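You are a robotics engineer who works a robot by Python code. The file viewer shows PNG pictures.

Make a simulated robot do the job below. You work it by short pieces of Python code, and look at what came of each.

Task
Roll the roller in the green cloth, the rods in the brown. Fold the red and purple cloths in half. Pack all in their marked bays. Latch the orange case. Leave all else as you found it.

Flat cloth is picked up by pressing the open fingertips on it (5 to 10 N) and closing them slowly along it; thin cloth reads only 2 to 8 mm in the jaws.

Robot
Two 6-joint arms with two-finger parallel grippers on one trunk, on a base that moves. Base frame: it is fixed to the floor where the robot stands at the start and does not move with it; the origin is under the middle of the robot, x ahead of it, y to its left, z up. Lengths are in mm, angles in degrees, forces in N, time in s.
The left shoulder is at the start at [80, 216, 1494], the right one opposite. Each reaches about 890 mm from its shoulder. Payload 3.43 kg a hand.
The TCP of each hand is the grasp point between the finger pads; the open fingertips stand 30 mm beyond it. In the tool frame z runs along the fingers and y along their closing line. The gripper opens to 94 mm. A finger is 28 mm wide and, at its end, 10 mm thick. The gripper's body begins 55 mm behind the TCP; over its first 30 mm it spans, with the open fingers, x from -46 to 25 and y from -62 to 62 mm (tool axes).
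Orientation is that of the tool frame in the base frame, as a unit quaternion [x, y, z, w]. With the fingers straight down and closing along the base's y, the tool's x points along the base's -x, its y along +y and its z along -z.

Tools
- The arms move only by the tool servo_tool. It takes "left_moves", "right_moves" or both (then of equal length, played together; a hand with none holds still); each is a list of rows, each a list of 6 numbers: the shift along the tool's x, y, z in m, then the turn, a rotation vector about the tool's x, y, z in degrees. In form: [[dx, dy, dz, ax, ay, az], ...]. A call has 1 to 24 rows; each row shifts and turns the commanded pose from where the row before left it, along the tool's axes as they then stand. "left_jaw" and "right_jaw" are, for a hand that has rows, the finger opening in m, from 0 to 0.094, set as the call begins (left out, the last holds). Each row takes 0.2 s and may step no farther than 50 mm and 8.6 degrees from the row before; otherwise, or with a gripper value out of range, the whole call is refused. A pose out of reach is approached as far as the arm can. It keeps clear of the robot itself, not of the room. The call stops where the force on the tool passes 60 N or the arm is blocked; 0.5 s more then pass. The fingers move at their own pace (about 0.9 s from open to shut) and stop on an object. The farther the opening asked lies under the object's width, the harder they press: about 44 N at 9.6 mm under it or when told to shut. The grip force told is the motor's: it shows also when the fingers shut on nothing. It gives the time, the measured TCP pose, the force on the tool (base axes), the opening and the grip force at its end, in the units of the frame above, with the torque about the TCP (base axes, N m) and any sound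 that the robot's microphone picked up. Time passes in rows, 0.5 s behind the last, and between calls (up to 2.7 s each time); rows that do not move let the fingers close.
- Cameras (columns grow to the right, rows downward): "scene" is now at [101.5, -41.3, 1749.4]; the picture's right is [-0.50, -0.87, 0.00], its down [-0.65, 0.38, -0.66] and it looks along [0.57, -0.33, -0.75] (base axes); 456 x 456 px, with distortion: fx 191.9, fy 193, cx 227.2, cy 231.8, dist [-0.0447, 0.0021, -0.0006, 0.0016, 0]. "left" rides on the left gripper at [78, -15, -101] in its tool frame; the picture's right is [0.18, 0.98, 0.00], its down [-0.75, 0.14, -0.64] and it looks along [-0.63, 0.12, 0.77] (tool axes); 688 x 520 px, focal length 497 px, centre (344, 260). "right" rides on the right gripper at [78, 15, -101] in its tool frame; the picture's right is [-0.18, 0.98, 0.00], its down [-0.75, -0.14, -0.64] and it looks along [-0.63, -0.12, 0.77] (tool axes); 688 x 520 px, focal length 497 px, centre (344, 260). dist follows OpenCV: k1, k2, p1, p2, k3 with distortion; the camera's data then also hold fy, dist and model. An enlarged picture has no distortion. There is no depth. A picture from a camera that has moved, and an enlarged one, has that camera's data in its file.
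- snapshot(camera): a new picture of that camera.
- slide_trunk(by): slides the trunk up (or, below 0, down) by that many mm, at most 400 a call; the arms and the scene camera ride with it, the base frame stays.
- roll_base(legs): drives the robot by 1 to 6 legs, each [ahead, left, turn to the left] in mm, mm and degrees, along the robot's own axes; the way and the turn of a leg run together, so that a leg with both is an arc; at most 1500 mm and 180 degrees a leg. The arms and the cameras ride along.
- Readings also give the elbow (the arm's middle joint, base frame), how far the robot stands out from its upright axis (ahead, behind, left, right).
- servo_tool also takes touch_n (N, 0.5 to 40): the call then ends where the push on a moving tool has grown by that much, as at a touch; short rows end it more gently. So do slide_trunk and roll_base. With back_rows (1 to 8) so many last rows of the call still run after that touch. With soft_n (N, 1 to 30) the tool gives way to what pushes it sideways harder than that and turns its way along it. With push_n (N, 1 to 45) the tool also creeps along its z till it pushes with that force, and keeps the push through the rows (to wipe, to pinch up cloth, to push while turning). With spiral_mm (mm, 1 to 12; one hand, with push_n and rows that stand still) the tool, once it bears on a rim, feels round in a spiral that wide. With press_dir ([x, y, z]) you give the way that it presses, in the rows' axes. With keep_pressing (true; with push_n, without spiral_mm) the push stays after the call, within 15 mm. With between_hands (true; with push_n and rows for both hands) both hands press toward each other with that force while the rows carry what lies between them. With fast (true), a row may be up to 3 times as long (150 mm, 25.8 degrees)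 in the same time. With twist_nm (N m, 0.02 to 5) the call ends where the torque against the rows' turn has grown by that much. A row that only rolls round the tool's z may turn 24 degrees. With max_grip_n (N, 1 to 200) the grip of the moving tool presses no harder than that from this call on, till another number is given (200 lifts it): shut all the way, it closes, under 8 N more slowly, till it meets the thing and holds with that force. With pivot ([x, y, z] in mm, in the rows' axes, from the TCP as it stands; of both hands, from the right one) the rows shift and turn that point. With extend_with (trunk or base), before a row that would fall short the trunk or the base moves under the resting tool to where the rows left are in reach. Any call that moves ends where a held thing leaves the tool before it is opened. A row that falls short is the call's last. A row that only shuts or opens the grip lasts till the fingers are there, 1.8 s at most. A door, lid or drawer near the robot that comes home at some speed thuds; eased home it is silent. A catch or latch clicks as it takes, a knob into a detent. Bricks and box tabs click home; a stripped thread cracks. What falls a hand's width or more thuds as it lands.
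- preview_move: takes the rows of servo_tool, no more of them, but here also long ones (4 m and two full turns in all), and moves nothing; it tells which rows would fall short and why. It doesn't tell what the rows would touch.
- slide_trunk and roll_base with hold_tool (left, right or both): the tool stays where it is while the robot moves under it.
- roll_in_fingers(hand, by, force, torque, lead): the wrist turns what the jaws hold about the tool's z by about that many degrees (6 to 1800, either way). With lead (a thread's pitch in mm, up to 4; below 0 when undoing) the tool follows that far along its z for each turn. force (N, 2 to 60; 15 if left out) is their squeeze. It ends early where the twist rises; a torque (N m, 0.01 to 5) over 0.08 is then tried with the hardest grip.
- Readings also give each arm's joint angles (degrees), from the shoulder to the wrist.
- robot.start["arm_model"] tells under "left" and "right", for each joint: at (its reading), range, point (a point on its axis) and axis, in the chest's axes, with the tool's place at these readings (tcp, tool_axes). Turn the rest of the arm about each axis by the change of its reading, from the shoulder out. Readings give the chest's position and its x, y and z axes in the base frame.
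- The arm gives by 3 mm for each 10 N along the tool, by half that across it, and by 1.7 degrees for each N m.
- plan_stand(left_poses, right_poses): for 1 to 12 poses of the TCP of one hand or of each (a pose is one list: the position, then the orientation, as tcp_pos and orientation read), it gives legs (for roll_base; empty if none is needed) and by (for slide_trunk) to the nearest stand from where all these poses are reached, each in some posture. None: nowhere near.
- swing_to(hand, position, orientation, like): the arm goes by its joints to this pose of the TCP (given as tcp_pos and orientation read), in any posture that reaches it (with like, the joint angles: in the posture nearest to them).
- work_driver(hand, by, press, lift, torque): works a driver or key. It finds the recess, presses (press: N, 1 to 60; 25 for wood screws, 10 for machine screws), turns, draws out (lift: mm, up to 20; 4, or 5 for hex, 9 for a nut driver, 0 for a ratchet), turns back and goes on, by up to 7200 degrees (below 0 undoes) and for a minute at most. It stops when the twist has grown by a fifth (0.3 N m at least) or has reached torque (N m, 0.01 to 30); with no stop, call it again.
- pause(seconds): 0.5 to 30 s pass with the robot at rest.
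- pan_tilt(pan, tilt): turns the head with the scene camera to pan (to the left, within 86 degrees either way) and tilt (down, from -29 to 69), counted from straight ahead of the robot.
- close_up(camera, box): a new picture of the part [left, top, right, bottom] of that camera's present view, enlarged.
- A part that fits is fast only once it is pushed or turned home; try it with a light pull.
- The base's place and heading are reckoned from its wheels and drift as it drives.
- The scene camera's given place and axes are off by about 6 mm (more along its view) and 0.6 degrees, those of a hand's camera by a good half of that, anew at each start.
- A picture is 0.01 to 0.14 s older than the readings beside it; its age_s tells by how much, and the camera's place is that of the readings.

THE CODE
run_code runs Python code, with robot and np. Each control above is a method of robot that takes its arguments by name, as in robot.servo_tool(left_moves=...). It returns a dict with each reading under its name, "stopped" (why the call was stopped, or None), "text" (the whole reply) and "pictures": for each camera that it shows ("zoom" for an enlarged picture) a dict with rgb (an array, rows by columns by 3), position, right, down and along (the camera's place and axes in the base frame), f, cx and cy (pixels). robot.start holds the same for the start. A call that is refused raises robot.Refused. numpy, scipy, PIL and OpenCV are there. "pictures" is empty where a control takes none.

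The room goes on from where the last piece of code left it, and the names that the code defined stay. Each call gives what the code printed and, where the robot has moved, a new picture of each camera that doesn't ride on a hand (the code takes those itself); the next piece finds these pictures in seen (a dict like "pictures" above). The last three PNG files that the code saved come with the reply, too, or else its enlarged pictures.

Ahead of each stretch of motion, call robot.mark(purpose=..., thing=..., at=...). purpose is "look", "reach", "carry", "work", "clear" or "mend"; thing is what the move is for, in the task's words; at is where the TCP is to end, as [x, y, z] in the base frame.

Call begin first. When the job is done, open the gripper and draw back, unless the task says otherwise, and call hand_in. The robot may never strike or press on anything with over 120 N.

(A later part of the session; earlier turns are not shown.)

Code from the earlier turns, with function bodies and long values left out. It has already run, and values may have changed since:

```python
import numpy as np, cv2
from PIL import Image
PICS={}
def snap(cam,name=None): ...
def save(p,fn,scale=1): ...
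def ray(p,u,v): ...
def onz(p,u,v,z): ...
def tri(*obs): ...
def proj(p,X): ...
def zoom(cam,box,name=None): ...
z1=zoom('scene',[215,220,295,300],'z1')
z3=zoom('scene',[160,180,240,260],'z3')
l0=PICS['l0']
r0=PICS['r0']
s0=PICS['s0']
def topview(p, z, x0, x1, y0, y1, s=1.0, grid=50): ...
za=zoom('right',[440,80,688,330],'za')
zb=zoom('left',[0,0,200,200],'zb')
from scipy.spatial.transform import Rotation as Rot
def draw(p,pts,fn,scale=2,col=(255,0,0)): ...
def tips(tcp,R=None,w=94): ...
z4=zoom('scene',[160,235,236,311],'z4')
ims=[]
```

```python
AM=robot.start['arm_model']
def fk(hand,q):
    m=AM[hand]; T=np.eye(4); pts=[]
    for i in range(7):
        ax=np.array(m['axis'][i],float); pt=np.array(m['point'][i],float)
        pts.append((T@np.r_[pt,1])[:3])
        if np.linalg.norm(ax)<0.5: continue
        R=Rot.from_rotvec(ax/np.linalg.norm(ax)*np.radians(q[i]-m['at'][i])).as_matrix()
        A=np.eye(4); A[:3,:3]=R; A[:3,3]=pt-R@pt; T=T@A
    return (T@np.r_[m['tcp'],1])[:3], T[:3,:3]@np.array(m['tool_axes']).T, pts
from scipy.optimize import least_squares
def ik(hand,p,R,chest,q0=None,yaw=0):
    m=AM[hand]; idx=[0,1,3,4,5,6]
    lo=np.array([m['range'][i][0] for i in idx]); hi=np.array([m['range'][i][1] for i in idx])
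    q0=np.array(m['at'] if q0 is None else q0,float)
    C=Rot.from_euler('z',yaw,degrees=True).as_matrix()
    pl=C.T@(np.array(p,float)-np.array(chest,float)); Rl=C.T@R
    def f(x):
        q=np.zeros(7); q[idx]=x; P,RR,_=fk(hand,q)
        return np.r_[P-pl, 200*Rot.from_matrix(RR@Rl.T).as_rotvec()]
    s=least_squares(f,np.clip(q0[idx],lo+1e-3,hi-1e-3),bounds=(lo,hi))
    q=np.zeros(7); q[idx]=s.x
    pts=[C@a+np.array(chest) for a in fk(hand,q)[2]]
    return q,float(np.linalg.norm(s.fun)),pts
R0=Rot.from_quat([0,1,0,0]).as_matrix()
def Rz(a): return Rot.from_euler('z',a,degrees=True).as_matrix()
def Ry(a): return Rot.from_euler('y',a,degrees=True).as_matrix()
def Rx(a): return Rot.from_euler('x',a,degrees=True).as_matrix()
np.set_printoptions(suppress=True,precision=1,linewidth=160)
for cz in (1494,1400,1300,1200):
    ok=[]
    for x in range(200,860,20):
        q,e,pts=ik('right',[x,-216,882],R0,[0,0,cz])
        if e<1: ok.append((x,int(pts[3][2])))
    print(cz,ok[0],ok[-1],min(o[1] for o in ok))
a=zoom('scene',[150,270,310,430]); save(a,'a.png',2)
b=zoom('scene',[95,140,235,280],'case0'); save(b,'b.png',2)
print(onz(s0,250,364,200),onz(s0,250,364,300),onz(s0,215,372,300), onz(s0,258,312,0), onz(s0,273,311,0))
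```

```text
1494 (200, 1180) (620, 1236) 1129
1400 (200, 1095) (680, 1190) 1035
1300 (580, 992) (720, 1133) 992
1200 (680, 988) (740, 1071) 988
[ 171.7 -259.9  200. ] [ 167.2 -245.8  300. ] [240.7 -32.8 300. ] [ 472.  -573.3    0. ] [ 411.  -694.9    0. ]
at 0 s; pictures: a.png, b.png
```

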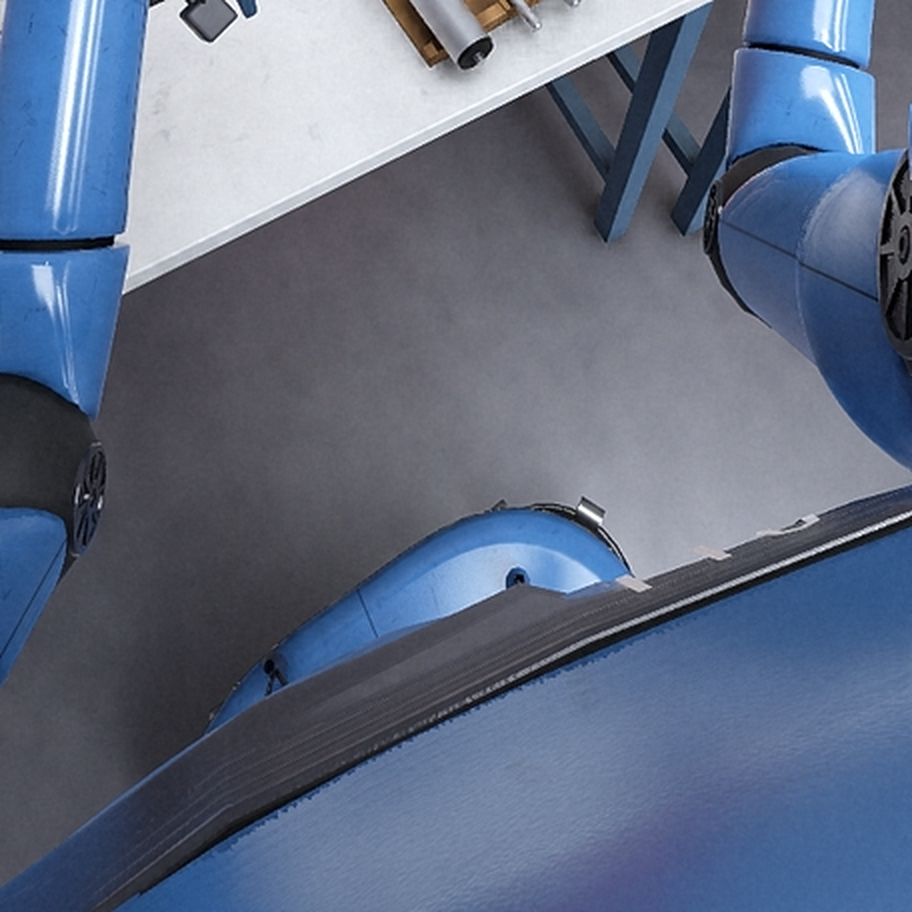

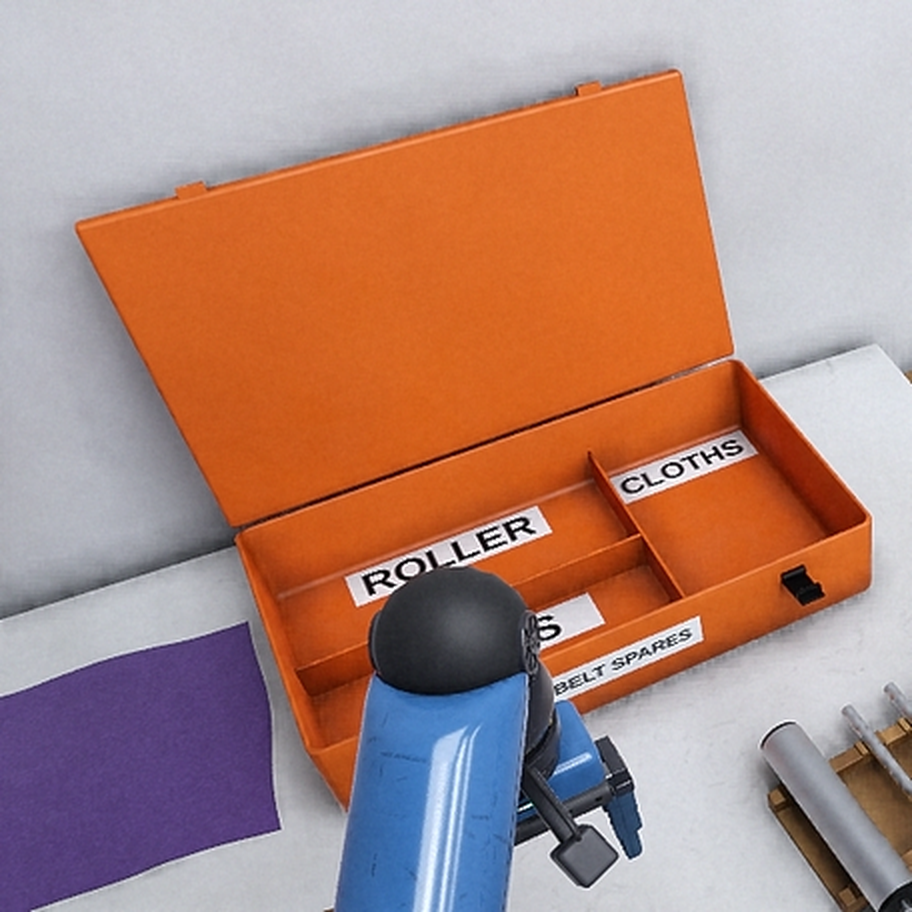

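```python
ZT=853
def vert_h(p,u,v,xy):
    o,d=ray(p,u,v); t=((np.array(xy[:2])-o[:2])@d[:2])/(d[:2]@d[:2]); return o+t*d
c=PICS['case0']
b_fr=onz(z3,779/2,572/2,ZT); print('case front right bottom',b_fr, 'top',vert_h(z3,781/2,448/2,b_fr))
H=vert_h(z3,781/2,448/2,b_fr)[2]
for n,(u,v) in dict(BR=(738,359),BL=(235,536),FL=(310,752),FR=(871,518)).items(): print(n,onz(c,u/2,v/2,H))
for n,(u,v) in dict(floorBR=(742,428),floorBL=(283,600),lab=(345,577),lab2=(551,530),lab3=(757,453)).items(): print(n,onz(c,u/2,v/2,ZT+3))
zc=zoom('scene',[10,230,150,390],'cl0')
save(topview(zc,ZT,440,1160,0,720,1.4),'top.png')
# roller
for n,(u,v) in dict(farcap=(653,236),nearcap=(880,534)).items(): print(n,onz(z4,u/2,v/2,897))
save(np.hstack([topview(z4,897,440,700,-340,-200,3,20),topview(z1,881,440,700,-500,-260,3,20)]),'rk.png')
```

```text
case front right bottom [ 791.3 -448.1  853. ] top [ 791.  -448.6  950. ]
BR [1069.3 -447.4  950. ]
BL [1064.9   70.5  950. ]
FL [787.7  67.6 950. ]
FR [ 791.5 -449.3  950. ]
floorBR [1068.5 -443.9  856. ]
floorBL [1063.5   60.6  856. ]
lab [1063.8    0.   856. ]
lab2 [1023.3 -201.5  856. ]
lab3 [1022.6 -439.7  856. ]
farcap [ 643.2 -273.9  897. ]
nearcap [ 466.  -286.5  897. ]
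at 0 s; pictures: top.png, rk.png
```

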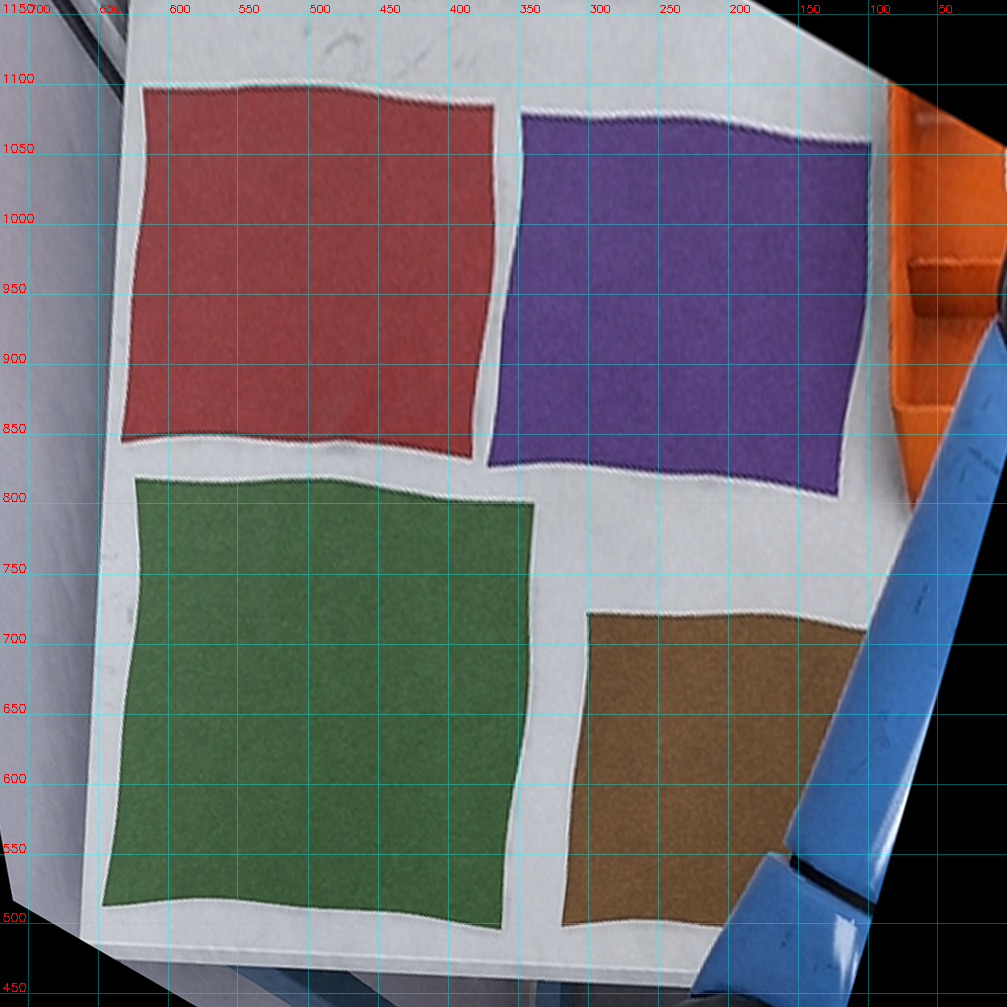

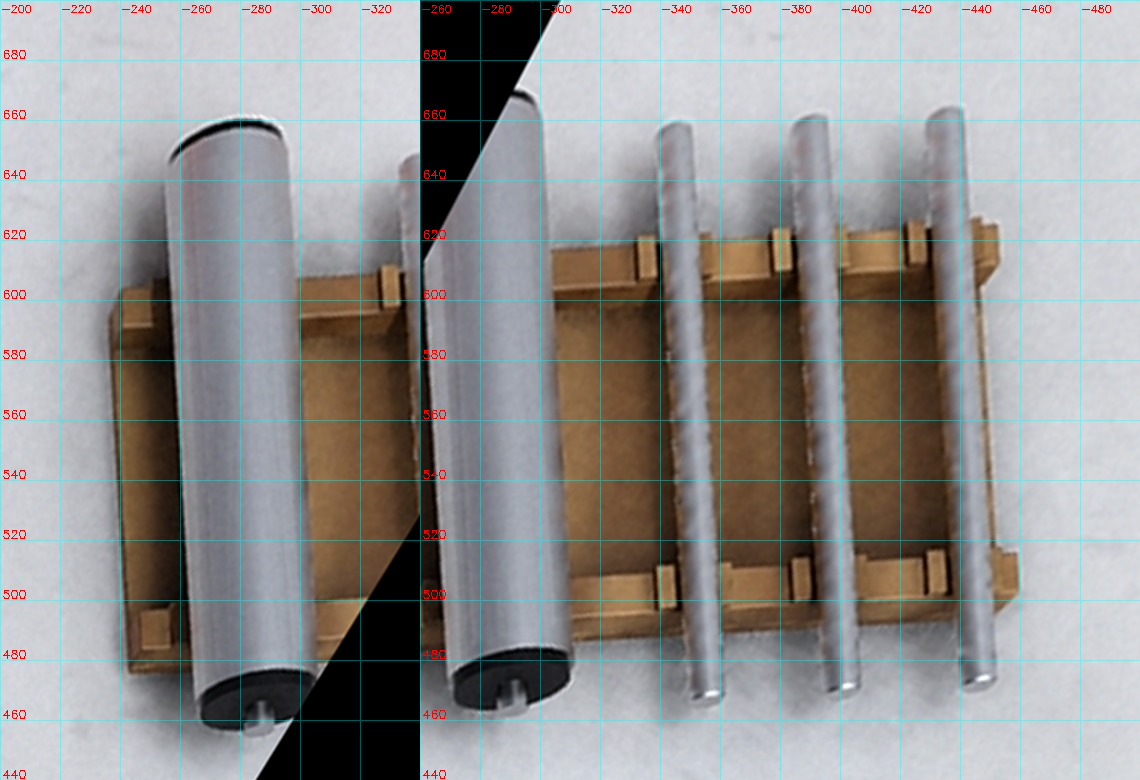

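```python
from scipy.spatial.transform import Slerp
from scipy.ndimage import gaussian_filter1d
ST=dict(robot.start)
def upd(r,show=True):
    for k,v in r.items():
        if k not in('pictures',): ST[k]=v
    if show:
        print('t',r.get('time_s'),'stopped',r.get('stopped'))
        for h in('left','right'):
            if h+'_tcp_pos' in r: print(' ',h,r[h+'_tcp_pos'],'F',r.get(h+'_force'),'w',r.get(h+'_grip_width'),'g',r.get(h+'_grip_force'),'q',r.get(h+'_joint angles'))
        known=('time_s','left_','right_','trunk travel','robot x','stands out','chest','head pan')
        for ln in r['text'].splitlines():
            if not ln.startswith(known): print('  >',ln)
        print('  base',r.get('robot x, y, heading'),'chest',r.get('chest position'))
    return r
def pose(h): return np.array(ST[h+'_tcp_pos'],float), Rot.from_quat(ST[h+'_orientation']).as_matrix()
def torows(start,poses):
    p,R=start; rows=[]
    for q,S in poses:
        rows.append([float(x) for x in np.r_[R.T@(np.array(q,float)-p)/1000, Rot.from_matrix(R.T@S).as_rotvec(degrees=True)]]); p,R=np.array(q,float),S
    return rows
def dense(start,wps,blend=25,wrot=5.5):
    P=[start[0]]; Rs=[start[1]]
    for w in wps:
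        if isinstance(w,tuple): P.append(np.array(w[0],float)); Rs.append(w[1])
        else: P.append(np.array(w,float)); Rs.append(Rs[-1])
    L=[0]
    for i in range(1,len(P)):
        L.append(L[-1]+max(np.linalg.norm(P[i]-P[i-1]),wrot*np.degrees(Rot.from_matrix(Rs[i-1].T@Rs[i]).magnitude()),1e-3))
    L=np.array(L); N=600; s=np.linspace(0,L[-1],N)
    X=np.stack([np.interp(s,L,np.array(P)[:,k]) for k in range(3)],1)
    if blend and len(P)>2:
        sg=min(blend/2/(L[-1]/N),N/8); m=int(4*sg)+1
        E=np.vstack([2*X[0]-X[m:0:-1],X,2*X[-1]-X[-2:-m-2:-1]])
        X=gaussian_filter1d(E,sg,axis=0)[m:m+N]
    sl=Slerp(L,Rot.from_matrix(np.array(Rs)))
    return L[-1],s,X,sl
def prof(n,ease=True):
    if not ease or n<4: return np.arange(1,n+1)/n
    w=np.ones(n); w[0]=0.55; w[-1]=0.4
    if n>6: w[-2]=0.75
    return np.cumsum(w)/w.sum()
def plan(left=None,right=None,v=45,blend=25,n=None,ease=True,hold=0):
    D={h:dense(pose(h),w,blend) for h,w in(('left',left),('right',right)) if w is not None}
    Lm=max(d[0] for d in D.values())
    if n is None:
        n=1
        while np.diff(np.r_[0,prof(n,ease)]).max()*Lm>v: n+=1
    out={}
    for h,(L,s,X,sl) in D.items():
        u=np.minimum(prof(n,ease)*L,L)
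        ps=[(np.array([np.interp(a,s,X[:,k]) for k in range(3)]),sl(a).as_matrix()) for a in u]
        out[h]=ps+[ps[-1]]*hold
    return out
def check(pl,verbose=False):
    ch=np.array(ST['chest position']); yaw=np.degrees(np.arctan2(ST['chest axes'][0][1],ST['chest axes'][0][0]))
    for h,ps in pl.items():
        q=ST[h+'_joint angles']; worst=0; ez=1e9
        for i,(p,R) in enumerate(ps):
            q,e,pts=ik(h,p,R,ch,q,ST['robot x, y, heading'][2]); worst=max(worst,e); ez=min(ez,pts[3][2])
            if verbose or e>2: print(h,i,p.round(),q.round(),round(e,1))
        print(h,'rows',len(ps),'ik worst',round(worst,1),'elbow min z',round(ez),'end q',q.round())
def prev(pl):
    kw={h+'_moves':torows(pose(h),ps)[:24] for h,ps in pl.items()}
    print(robot.preview_move(**kw)['text'])
def run(pl,show=True,**kw):
    rows={h:torows(pose(h),ps) for h,ps in pl.items()}
    n=len(next(iter(rows.values()))); k=int(np.ceil(n/24)); cuts=np.linspace(0,n,k+1).round().astype(int)
    for a,b in zip(cuts[:-1],cuts[1:]):
        r=upd(robot.servo_tool(**{h+'_moves':R[a:b] for h,R in rows.items()},**kw),show)
        if r['stopped']: break
    return r
def mark(purpose,thing,at): robot.mark(purpose=purpose,thing=thing,at=[float(round(x)) for x in at])
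Rr=Rz(3.5)@R0
pl=plan(right=[([555,-282,985],Rr)])
check(pl); prev(pl)
mark('reach','roller',[555,-280,915])
run(pl,right_jaw=0.066)
p=snap('right','r1'); save(p,'r1.png',1.5)
```

```text
right rows 8 ik worst 0.0 elbow min z 1150 end q [   8.   20.    0.   81.    0. -101.  -12.]
every row is in reach
t 2.1 stopped None
  left [529.2, -57.4, 1086.8] F [0.3, 0.0, 0.1] w 94.0 g 0.1 q [-31.3, 31.0, 0.0, 81.9, 0.0, -112.9, 31.3]
  right [555.2, -282.2, 985.6] F [0.4, 1.4, 1.5] w 66.0 g 0.1 q [8.0, 20.4, 0.0, 80.5, 0.0, -101.0, -11.1]
  > right joints allow a turn about the tool's z of: [180.0, -160.0]
  base [0.5, -3.0, 0.2] chest [0.4, -0.1, 1493.8]
at 2 s; pictures: scene, r1.png
```

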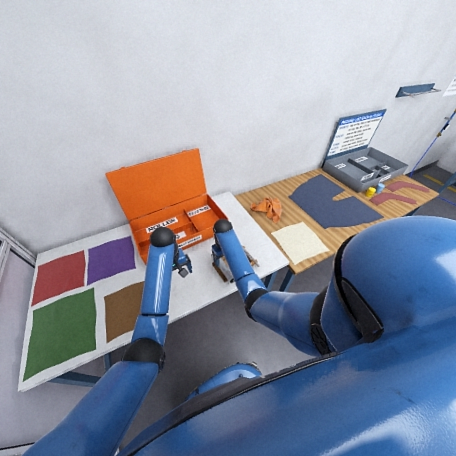

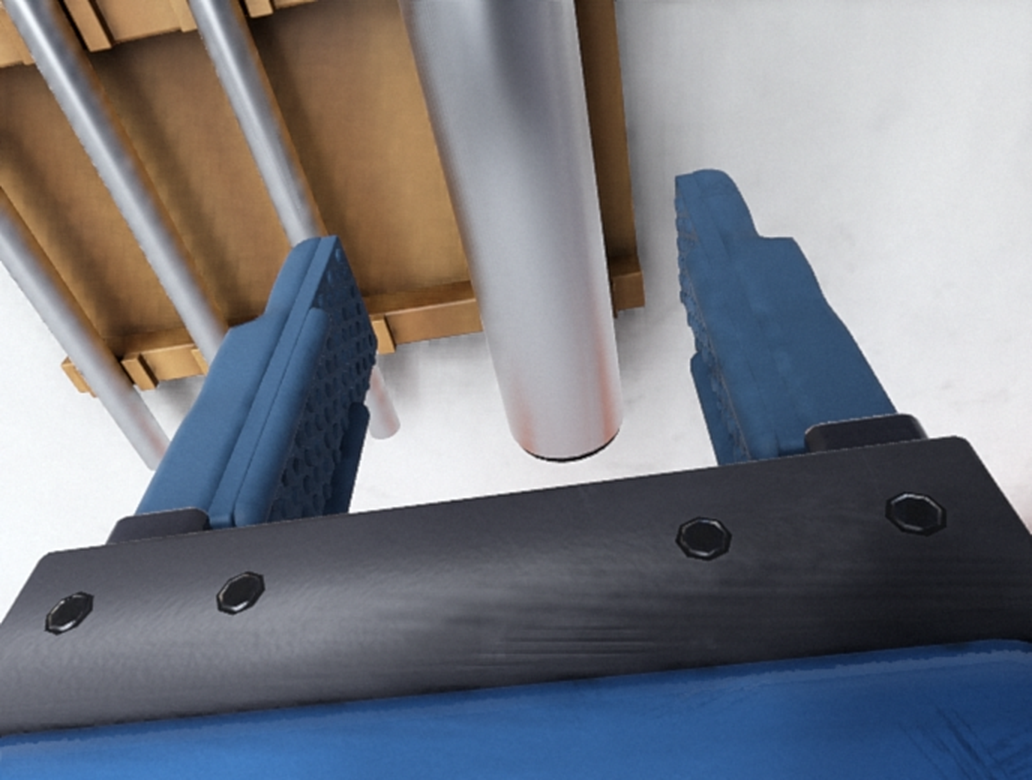

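```python
r1=PICS['r1']
for z in (885,890,895,900):
    a=onz(r1,398/1.5,0,z); b=onz(r1,576/1.5,0,z); c=onz(r1,508/1.5,420/1.5,z); d=onz(r1,622/1.5,412/1.5,z)
    print(z,(a+b)/2,round(abs(a[1]-b[1]),1),(c+d)/2,round(abs(c[1]-d[1]),1))
print('rod1 far end',tri((z1,110/2,338/2),(r1,385/1.5,430/1.5)))
print('rack corner top',tri((r1,643/1.5,305/1.5),(zb,128/1.5,428/1.5)), tri((r1,643/1.5,305/1.5),(z4,641/2,327/2)))
print('cap',tri((z4,653/2,236/2),(r1,565/1.5,422/1.5)))
save(topview(r1,878,480,700,-500,-200,3,20),'t.png')
```

```text
885 [ 519.5 -285.9  885. ] 43.4 [ 658.7 -279.2  885. ] 41.4
890 [ 518.4 -285.5  890. ] 42.3 [ 654.2 -279.1  890. ] 40.4
895 [ 517.4 -285.2  895. ] 41.2 [ 649.7 -278.9  895. ] 39.4
900 [ 516.3 -284.9  900. ] 40.1 [ 645.2 -278.8  900. ] 38.4
rod1 far end (array([ 639.2, -337.5,  904.5]), [1.1, 1.1])
rack corner top (array([ 620.8, -248.6,  874.3]), [0.5, 0.5]) (array([ 610.4, -250. ,  887.7]), [1.6, 1.6])
cap (array([ 645.8, -276.5,  898.1]), [3.7, 3.7])
at 2 s; pictures: t.png
```

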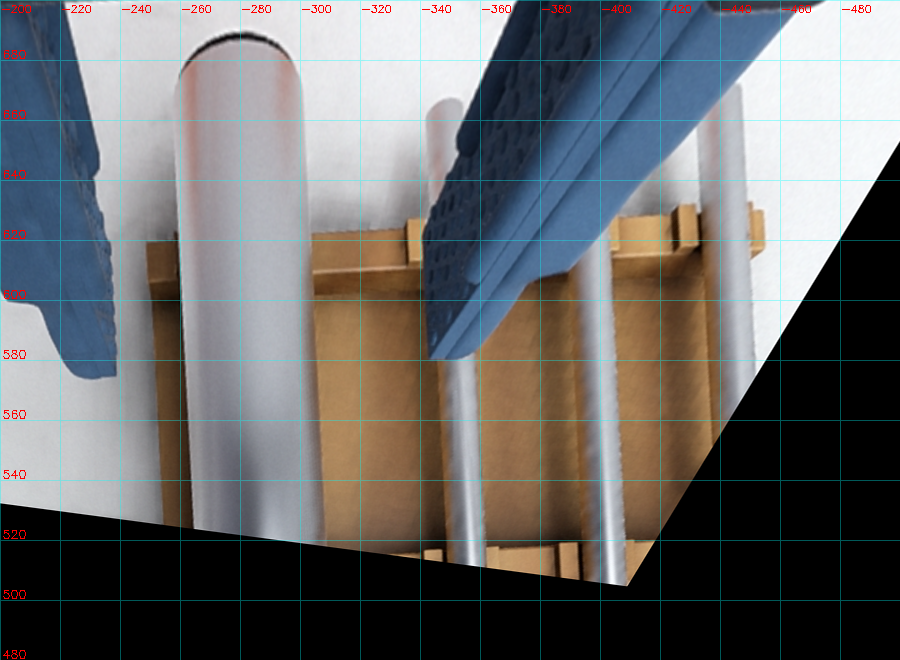

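```python
Rr=Rz(2.8)@R0
run(plan(right=[([559,-283,912],Rr)],v=25),touch_n=15)
run(plan(right=[pose('right')],n=1),right_jaw=0.0)
mark('look','green cloth',pose('right')[0])
r=upd(robot.pan_tilt(pan=35,tilt=50),False)
p=snap('scene','s1'); save(p,'s1.png',2)
save(snap('right'),'r.png')
```

```text
t 5.6 stopped None
  left [529.2, -57.4, 1086.8] F [0.3, 0.0, 0.2] w 94.0 g 0.0 q [-31.3, 31.0, 0.0, 81.9, 0.0, -112.9, 31.3]
  right [559.1, -283.3, 911.8] F [1.2, 2.1, 1.6] w 66.0 g 0.1 q [8.0, 21.7, 0.0, 65.3, -0.1, -86.9, -11.2]
  > right joints allow a turn about the tool's z of: [180.0, -160.0]
  base [0.5, -3.0, 0.2] chest [0.4, -0.1, 1493.8]
t 7.0 stopped None
  left [529.3, -56.9, 1086.8] F [0.2, -0.1, 0.3] w 94.0 g 0.0 q [-31.3, 31.0, 0.0, 81.9, 0.0, -112.9, 31.3]
  right [558.9, -282.0, 911.7] F [2.2, 4.2, 1.5] w 39.6 g 43.8 q [7.9, 21.6, 0.0, 65.3, 0.0, -86.9, -11.2]
  > right joints allow a turn about the tool's z of: [180.0, -160.0]
  base [0.5, -3.0, 0.2] chest [0.4, 0.5, 1493.8]
at 9 s; pictures: scene, s1.png, r.png
```

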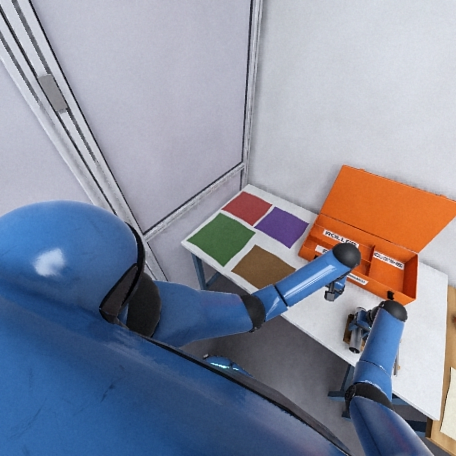

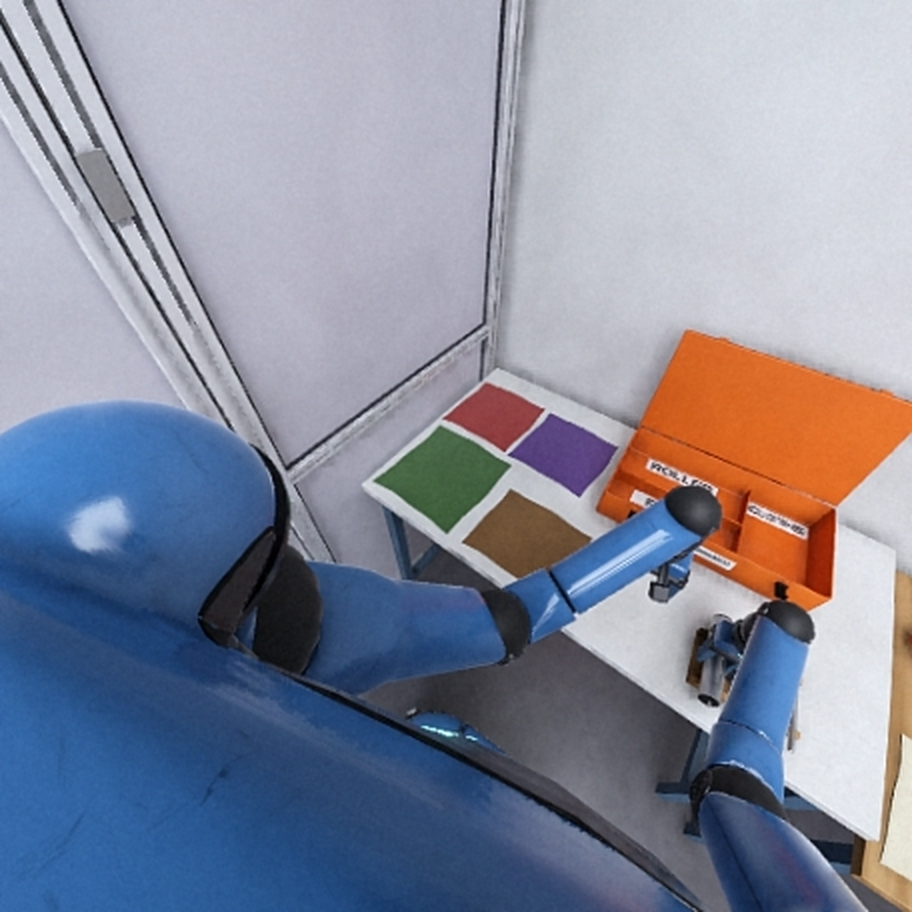

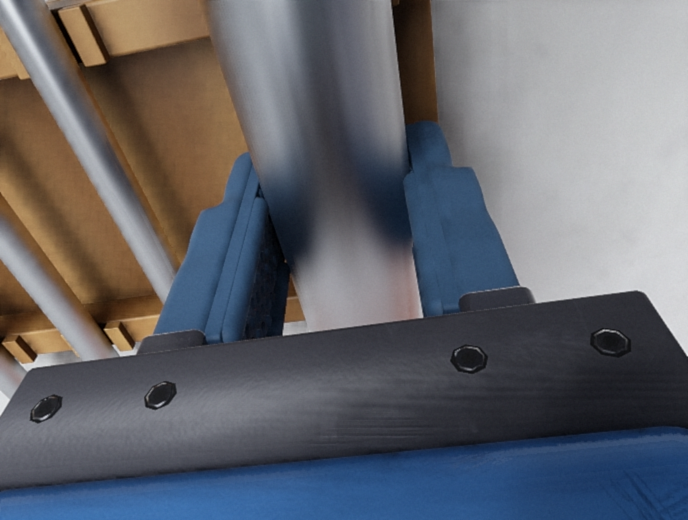

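```python
s1=PICS['s1']; print(s1['position'])
print('table corners',onz(s1,498/2,368/2,ZT),onz(s1,362/2,485/2,ZT),onz(s1,895/2,548/2,ZT),onz(s1,878/2,838/2,ZT))
def onx(p,u,v,x):
    o,d=ray(p,u,v); return o+d*(x-o[0])/d[0]
for x in (1170,1200,1250):
    a=onx(s1,486/2,326/2,x); print(x,a,onz(s1,289/2,468/2,a[2]))
za=zoom('scene',[130,200,250,320],'leg'); save(za,'a.png',2)
zb=zoom('scene',[180,170,320,310],'cl1'); save(topview(zb,ZT,440,1160,0,720,1.4),'top.png')
zc=zoom('scene',[290,160,456,326],'case1'); save(zc,'c.png',2)
```

```text
[  96.7   46.9 1747.6]
table corners [1199.9  615.7  853. ] [490.4 652.5 853. ] [1151.6 -667.4  853. ] [ 434.3 -631.6  853. ]
1170 [1170.   664.3 1028. ] [ 347.1  717.6 1028. ]
1200 [1200.   681.5 1007.9] [ 354.1  736.3 1007.9]
1250 [1250.   710.3  974.3] [365.8 767.6 974.3]
at 9 s; pictures: a.png, top.png, c.png
```

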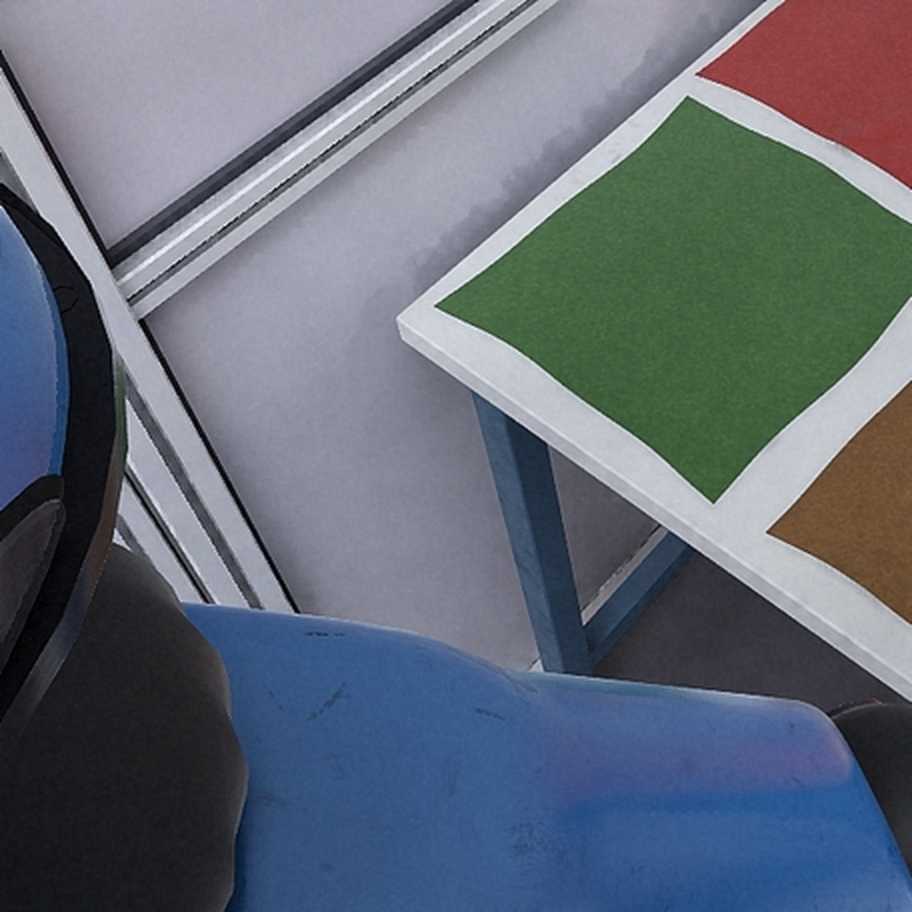

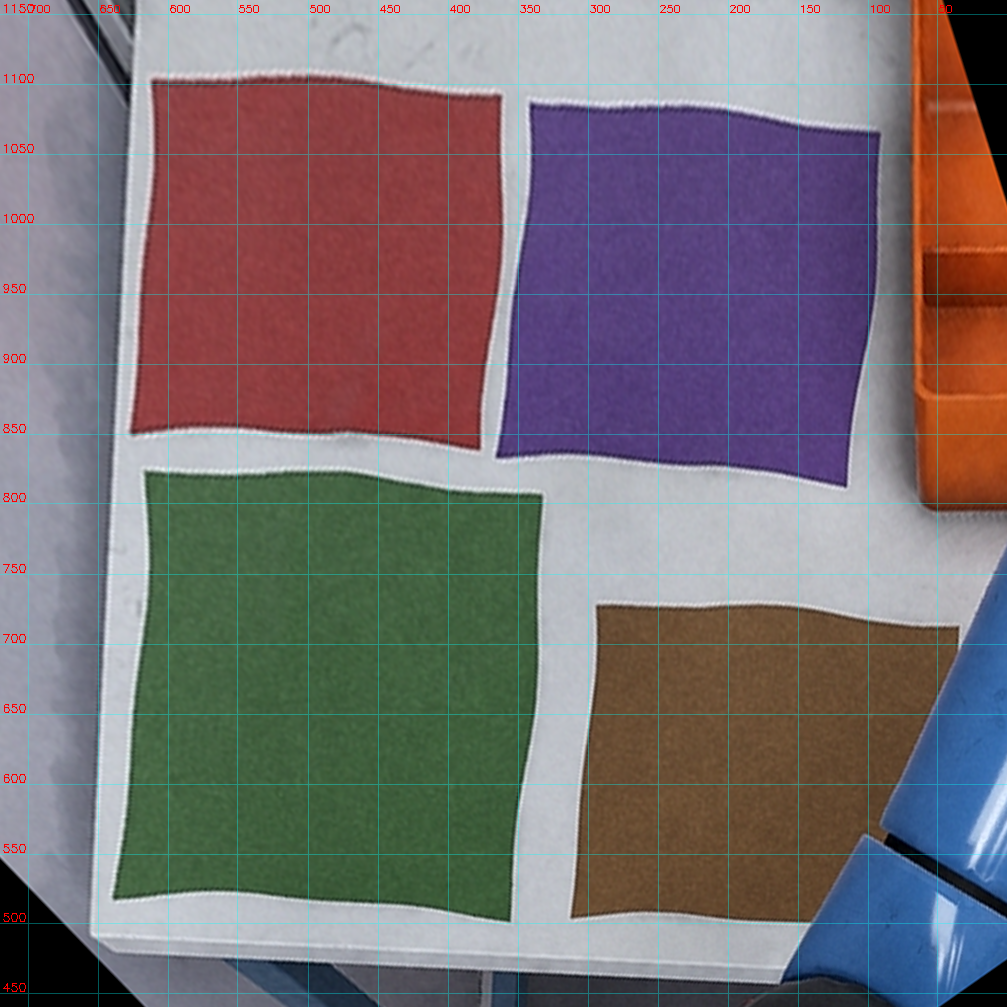

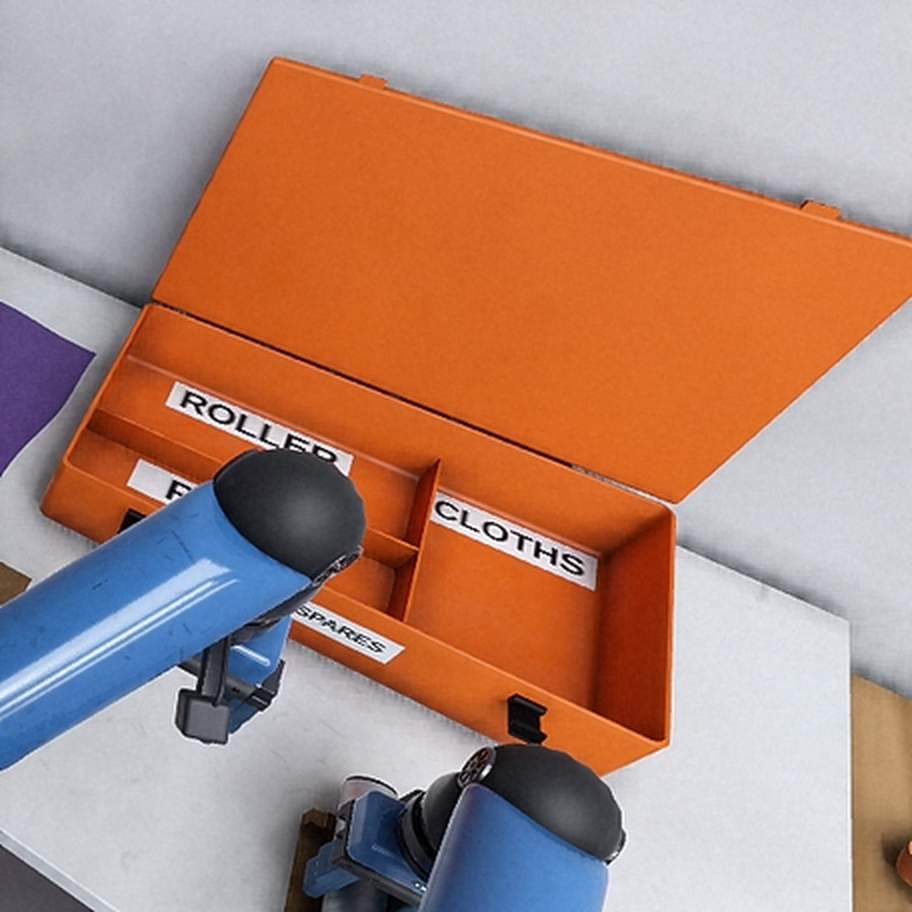

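```python
lg=PICS['leg']
for z in (0,40,80): print(z,onz(lg,583/2,612/2,z),onz(lg,660/2,523/2,z),onz(lg,535/2,662/2,z))
# post: vertical plane through camera
print('post edge',[onz(lg,143/2,322/2,z) for z in (900,1000)],[onz(lg,297/2,610/2,z) for z in (500,700)])
zz=zoom('scene',[200,130,290,220],'corner'); save(zz,'a.png',2)
print('tri rail', tri((s0,0,562/2.5),(s1,440/2,360/2)))
RL=Rz(-93.5)@R0; RR=Rz(86.5)@R0
for base in ([170,300,1400],[190,300,1380],[200,320,1400]):
    print(base)
    for h,R,y in (('left',RL,565),('right',RR,415)):
        for x,z in ((790,882),(720,950),(520,925),(470,925),(865,882),(750,1010)):
            q,e,pts=ik(h,[x,y,z],R,base,[0,20,0,80,0,-100,90 if h=='left' else -60]); print('  ',h,x,z,q.round(),round(e,1),pts[3].round())
```

```text
0 [657.7 693.9   0. ] [820.1 690.2   0. ] [569.  700.8   0. ]
40 [644.9 679.1  40. ] [803.5 675.5  40. ] [558.2 685.9  40. ]
80 [632.  664.3  80. ] [786.9 660.8  80. ] [547.4 670.9  80. ]
post edge [array([360.6, 772.7, 900. ]), array([ 329.5,  687.1, 1000. ])] [array([344.8, 729.6, 500. ]), array([305. , 620.1, 700. ])]
tri rail (array([  14.5,  -56.4, 1811.7]), [37.9, 37.9])
[170, 300, 1400]
   left 790 882 [ 18.  45.   0.   2.  69. -33. 172.] 207.5 [ 518.  602. 1169.]
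   left 720 950 [ 30.  -6.   0.  89.  56. -50. 172.] 270.7 [ 251.  517. 1036.]
   left 520 925 [ 72. -46.   0. 133.  36. -78. 172.] 190.2 [ 177.  293. 1122.]
   left 470 925 [ 82. -52.   0. 139.  30. -83. 172.] 156.2 [ 212.  257. 1147.]
   left 865 882 [  5.  46.   0.   2.  90.  -1. 172.] 190.3 [ 535.  540. 1176.]
   left 750 1010 [  14.   24.    0.   96.  -11. -115.  172.] 286.9 [ 428.  559. 1086.]
   right 790 882 [-31.  57.   0.  12.   0. -67. -55.] 16.7 [ 527.  254. 1236.]
   right 720 950 [-35.  39.   0.  61.   0. -99. -51.] 0.0 [ 459.  231. 1140.]
   right 520 925 [ -51.   13.    0.   97.    0. -110.  -36.] 0.0 [ 323.  174. 1055.]
   right 470 925 [ -56.    8.    0.  104.    0. -112.  -30.] 0.0 [ 299.  158. 1047.]
   right 865 882 [-28.  58.   0.  12.   0. -60. -58.] 61.1 [ 539.  240. 1242.]
   right 750 1010 [ -33.   45.    0.   59.    0. -105.  -53.] 0.0 [ 486.  241. 1171.]
[190, 300, 1380]
   left 790 882 [ 22.  47.   0.   2.  62. -46. 172.] 221.9 [ 539.  625. 1160.]
   left 720 950 [  20.   16.    0.  102.   -2. -115.  172.] 281.4 [ 394.  562. 1041.]
   left 520 925 [ 79. -51.   0. 140.  34. -83. 172.] 178.5 [ 221.  262. 1124.]
   left 470 925 [ 86. -55.   0. 144.  28. -86. 172.] 143.1 [ 251.  242. 1140.]
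   left 865 882 [ 11.  47.   0.   2.  79. -17. 172.] 204.0 [ 554.  572. 1159.]
   left 750 1010 [  13.   21.    0.  104.  -16. -115.  172.] 284.8 [ 430.  552. 1055.]
   right 790 882 [-32.  55.   0.  20.   0. -75. -54.] 0.0 [ 539.  256. 1204.]
   right 720 950 [ -36.   36.    0.   69.    0. -105.  -50.] 0.0 [ 465.  228. 1108.]
   right 520 925 [ -53.   12.    0.  103.    0. -114.  -34.] 0.0 [ 336.  172. 1033.]
   right 470 925 [ -59.    7.    0.  108.    0. -115.  -28.] 2.2 [ 312.  155. 1025.]
   right 865 882 [-29.  60.   0.  12.   0. -64. -57.] 42.5 [ 560.  246. 1230.]
   right 750 1010 [ -35.   43.    0.   68.    0. -110.  -52.] 0.0 [ 494.  239. 1139.]
[200, 320, 1400]
   left 790 882 [ 19.  44.   0.   2.  68. -39. 172.] 218.0 [ 543.  624. 1164.]
   left 720 950 [ 31. -14.   0.  98.  56. -50. 172.] 270.4 [ 235.  510. 1040.]
   left 520 925 [ 81. -54.   0. 138.  33. -81. 172.] 171.3 [ 239.  267. 1158.]
   left 470 925 [ 87. -57.   0. 142.  27. -83. 172.] 135.3 [ 265.  251. 1173.]
   left 865 882 [ -2.  60.   0.   2. 164.  64.  96.] 51.9 [ 613.  524. 1253.]
   left 750 1010 [  13.   19.    0.  104.  -11. -115.  172.] 291.5 [ 427.  570. 1069.]
   right 790 882 [-31.  48.   0.  32.   0. -79. -55.] 0.0 [ 529.  256. 1183.]
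   right 720 950 [ -35.   32.    0.   73.    0. -104.  -51.] 0.0 [ 461.  233. 1111.]
   right 520 925 [ -52.    8.    0.  104.    0. -112.  -34.] 0.0 [ 331.  171. 1046.]
   right 470 925 [ -58.    3.    0.  110.    0. -113.  -28.] 0.0 [ 310.  153. 1040.]
   right 865 882 [-28.  58.   0.  12.   0. -64. -59.] 36.4 [ 568.  258. 1239.]
   right 750 1010 [ -33.   38.    0.   72.    0. -111.  -53.] 0.0 [ 491.  244. 1138.]
at 9 s; pictures: a.png
```

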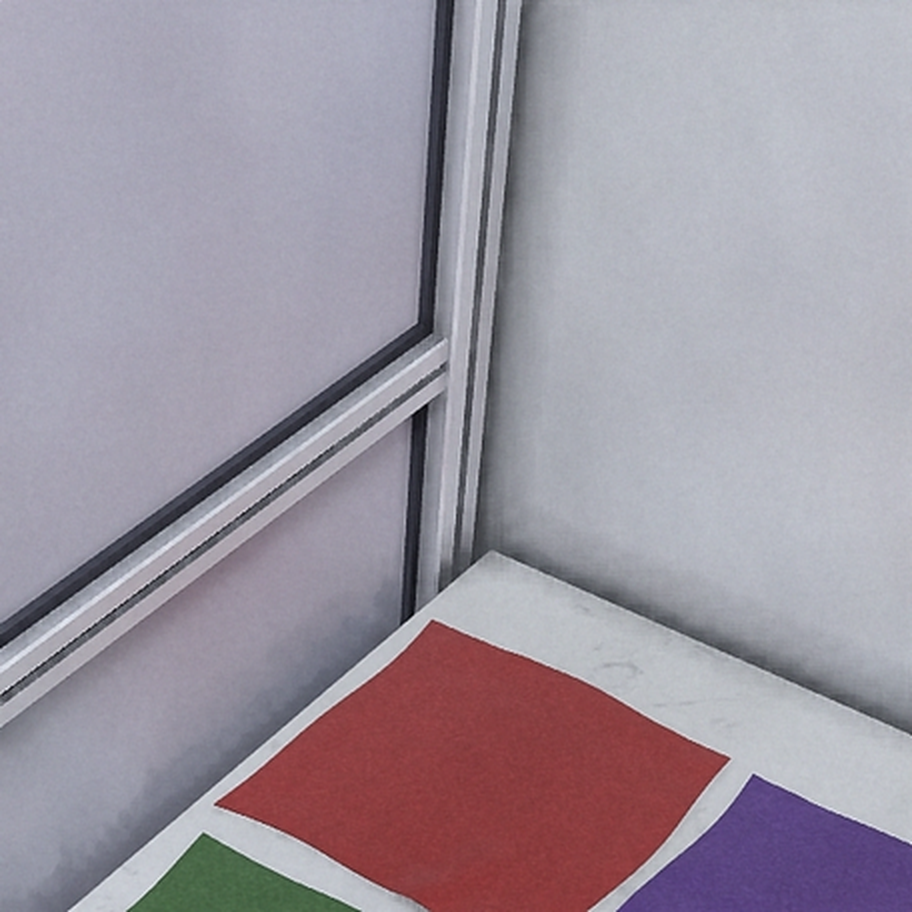

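```python
Rc=Rz(86.3-12)@R0
pl=plan(right=[([559,-283,985],Rr),([505,20,1005],Rc)],left=[([345,205,1050],Rc)],v=42,blend=40)
check(pl); prev(pl)
for i in range(len(pl['left'])): print(i,pl['left'][i][0].round(),pl['right'][i][0].round(),round(np.linalg.norm((pl['left'][i][0]-pl['right'][i][0])[:2])))
```

```text
left 1 [ 505.  -22. 1082.] [ -30.   25.    0.   91.    0. -115.   39.] 3.8
left 2 [ 489.    0. 1079.] [ -28.   20.    0.   97.    0. -115.   44.] 9.6
left 3 [ 473.   22. 1076.] [ -26.   16.    0.  102.   -0. -115.   49.] 14.0
left 4 [ 458.   45. 1072.] [ -25.   11.    0.  107.   -0. -115.   53.] 16.9
left 5 [ 442.   67. 1069.] [ -23.    7.    0.  112.   -0. -115.   58.] 18.8
left 6 [ 426.   90. 1066.] [ -20.    4.    0.  116.   -0. -115.   62.] 19.6
left 7 [ 410.  112. 1063.] [ -18.    0.    0.  120.   -0. -115.   65.] 19.5
left 8 [ 395.  134. 1060.] [ -15.   -3.    0.  123.   -0. -115.   69.] 18.6
left 9 [ 379.  157. 1057.] [ -11.   -7.    0.  126.   -0. -115.   72.] 17.1
left 10 [ 363.  179. 1054.] [  -8.  -10.    0.  128.   -0. -115.   74.] 15.0
left 11 [ 351.  196. 1051.] [  -5.  -12.    0.  130.   -0. -115.   76.] 13.1
left 12 [ 345.  205. 1050.] [  -3.  -13.    0.  131.   -0. -115.   77.] 12.1
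left rows 13 ik worst 19.6 elbow min z 1130 end q [  -3.  -13.    0.  131.   -0. -115.   77.]
right rows 13 ik worst 0.0 elbow min z 1158 end q [ -29.   22.    0.   82.    0. -104.  -45.]
left hand would fall short: row 2, 3, 4, 5, 6, 7, 9 (row 2: joint 5 at its end (1 is at the shoulder); short by 10.0 mm and 2.0 degrees; no clear posture reaches the last pose from here; it does with the base 100.0 mm ahead and 0.0 to the left; it does with the tool turned by [-4.0, -14.0, 0.0] degrees about the base axes; with extend_with the robot looks for a place from which the rows are in reach)
0 [ 521.  -45. 1085.] [ 559. -282.  934.] 241
1 [ 505.  -22. 1082.] [ 558. -280.  970.] 263
2 [ 489.    0. 1079.] [ 555. -261.  986.] 269
3 [ 473.   22. 1076.] [ 550. -230.  988.] 264
4 [ 458.   45. 1072.] [ 544. -200.  990.] 259
5 [ 442.   67. 1069.] [ 539. -169.  993.] 255
6 [ 426.   90. 1066.] [ 533. -138.  995.] 252
7 [ 410.  112. 1063.] [ 528. -108.  997.] 249
8 [ 395.  134. 1060.] [522. -77. 999.] 247
9 [ 379.  157. 1057.] [ 517.  -46. 1001.] 245
10 [ 363.  179. 1054.] [ 511.  -15. 1003.] 245
11 [ 351.  196. 1051.] [ 507.    8. 1004.] 244
12 [ 345.  205. 1050.] [ 505.   20. 1005.] 245
at 9 s; pictures: scene
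```

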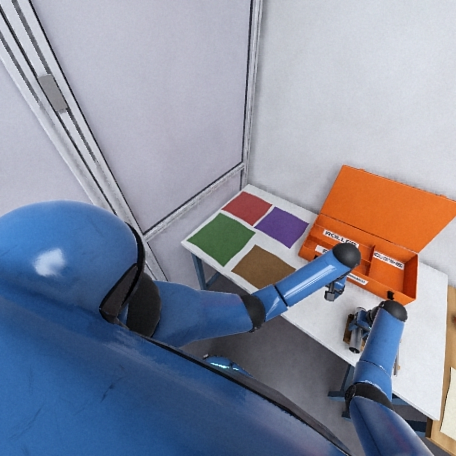

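```python
pl=plan(right=[([559,-283,985],Rr),([505,20,1005],Rc)],left=[([500,0,1045],Rz(18)@R0),([355,205,1005],Rc)],v=42,blend=40)
check(pl)
t=robot.preview_move(**{h+'_moves':torows(pose(h),ps) for h,ps in pl.items()})['text']; print(t)
if 'every row' in t:
    mark('carry','roller',[706,490,895])
    run(pl)
    print(ST['stands out'])
```

```text
left rows 13 ik worst 0.0 elbow min z 1130 end q [  -3.  -11.    0.  122.   -0. -111.   77.]
right rows 13 ik worst 0.0 elbow min z 1158 end q [ -29.   22.    0.   82.    0. -104.  -45.]
every row is in reach
t 11.9 stopped None
  left [354.7, 204.4, 1005.2] F [2.2, -0.4, -0.5] w 94.0 g 0.1 q [-2.4, -11.3, 0.0, 122.3, 0.0, -111.0, 76.9]
  right [506.4, 19.8, 1004.1] F [0.7, 1.5, -2.5] w 39.6 g 43.4 q [-29.1, 21.9, 0.0, 81.6, -0.4, -103.5, -44.9]
  > left joints allow a turn about the tool's z of: [240.0, -90.0]
  > right joints allow a turn about the tool's z of: [210.0, -120.0]
  base [0.5, -3.0, 0.2] chest [0.6, 0.2, 1493.8]
[560.0, 330.0, 300.0, 310.0]
at 12 s; pictures: scene
```

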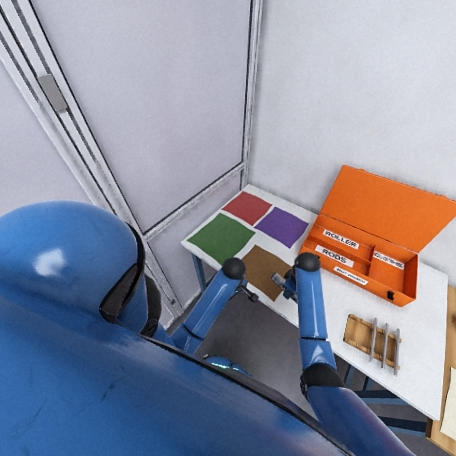

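```python
zc=zoom('scene',[296,200,426,330],'case2'); save(zc,'c.png',2)
r=upd(robot.roll_base(legs=[[270,270,12]]))
r=upd(robot.pan_tilt(pan=8,tilt=58),False)
p=snap('scene','s2'); save(p,'s2.png',2)
p=snap('right','r2'); save(p,'r2.png',1.3)
```

```text
t 15.0 stopped None
  left [543.5, 565.9, 1005.8] F [1.4, 1.2, -0.6] w 94.0 g 0.1 q [-2.5, -11.3, 0.0, 122.3, -0.1, -111.1, 76.9]
  right [728.4, 415.3, 1004.2] F [0.2, 2.8, -3.5] w 39.6 g 44.3 q [-29.0, 21.7, 0.0, 81.8, -0.3, -103.4, -45.3]
  base [241.6, 296.2, 11.6] chest [236.9, 294.4, 1493.8]
at 16 s; pictures: scene, c.png, s2.png, r2.png
```

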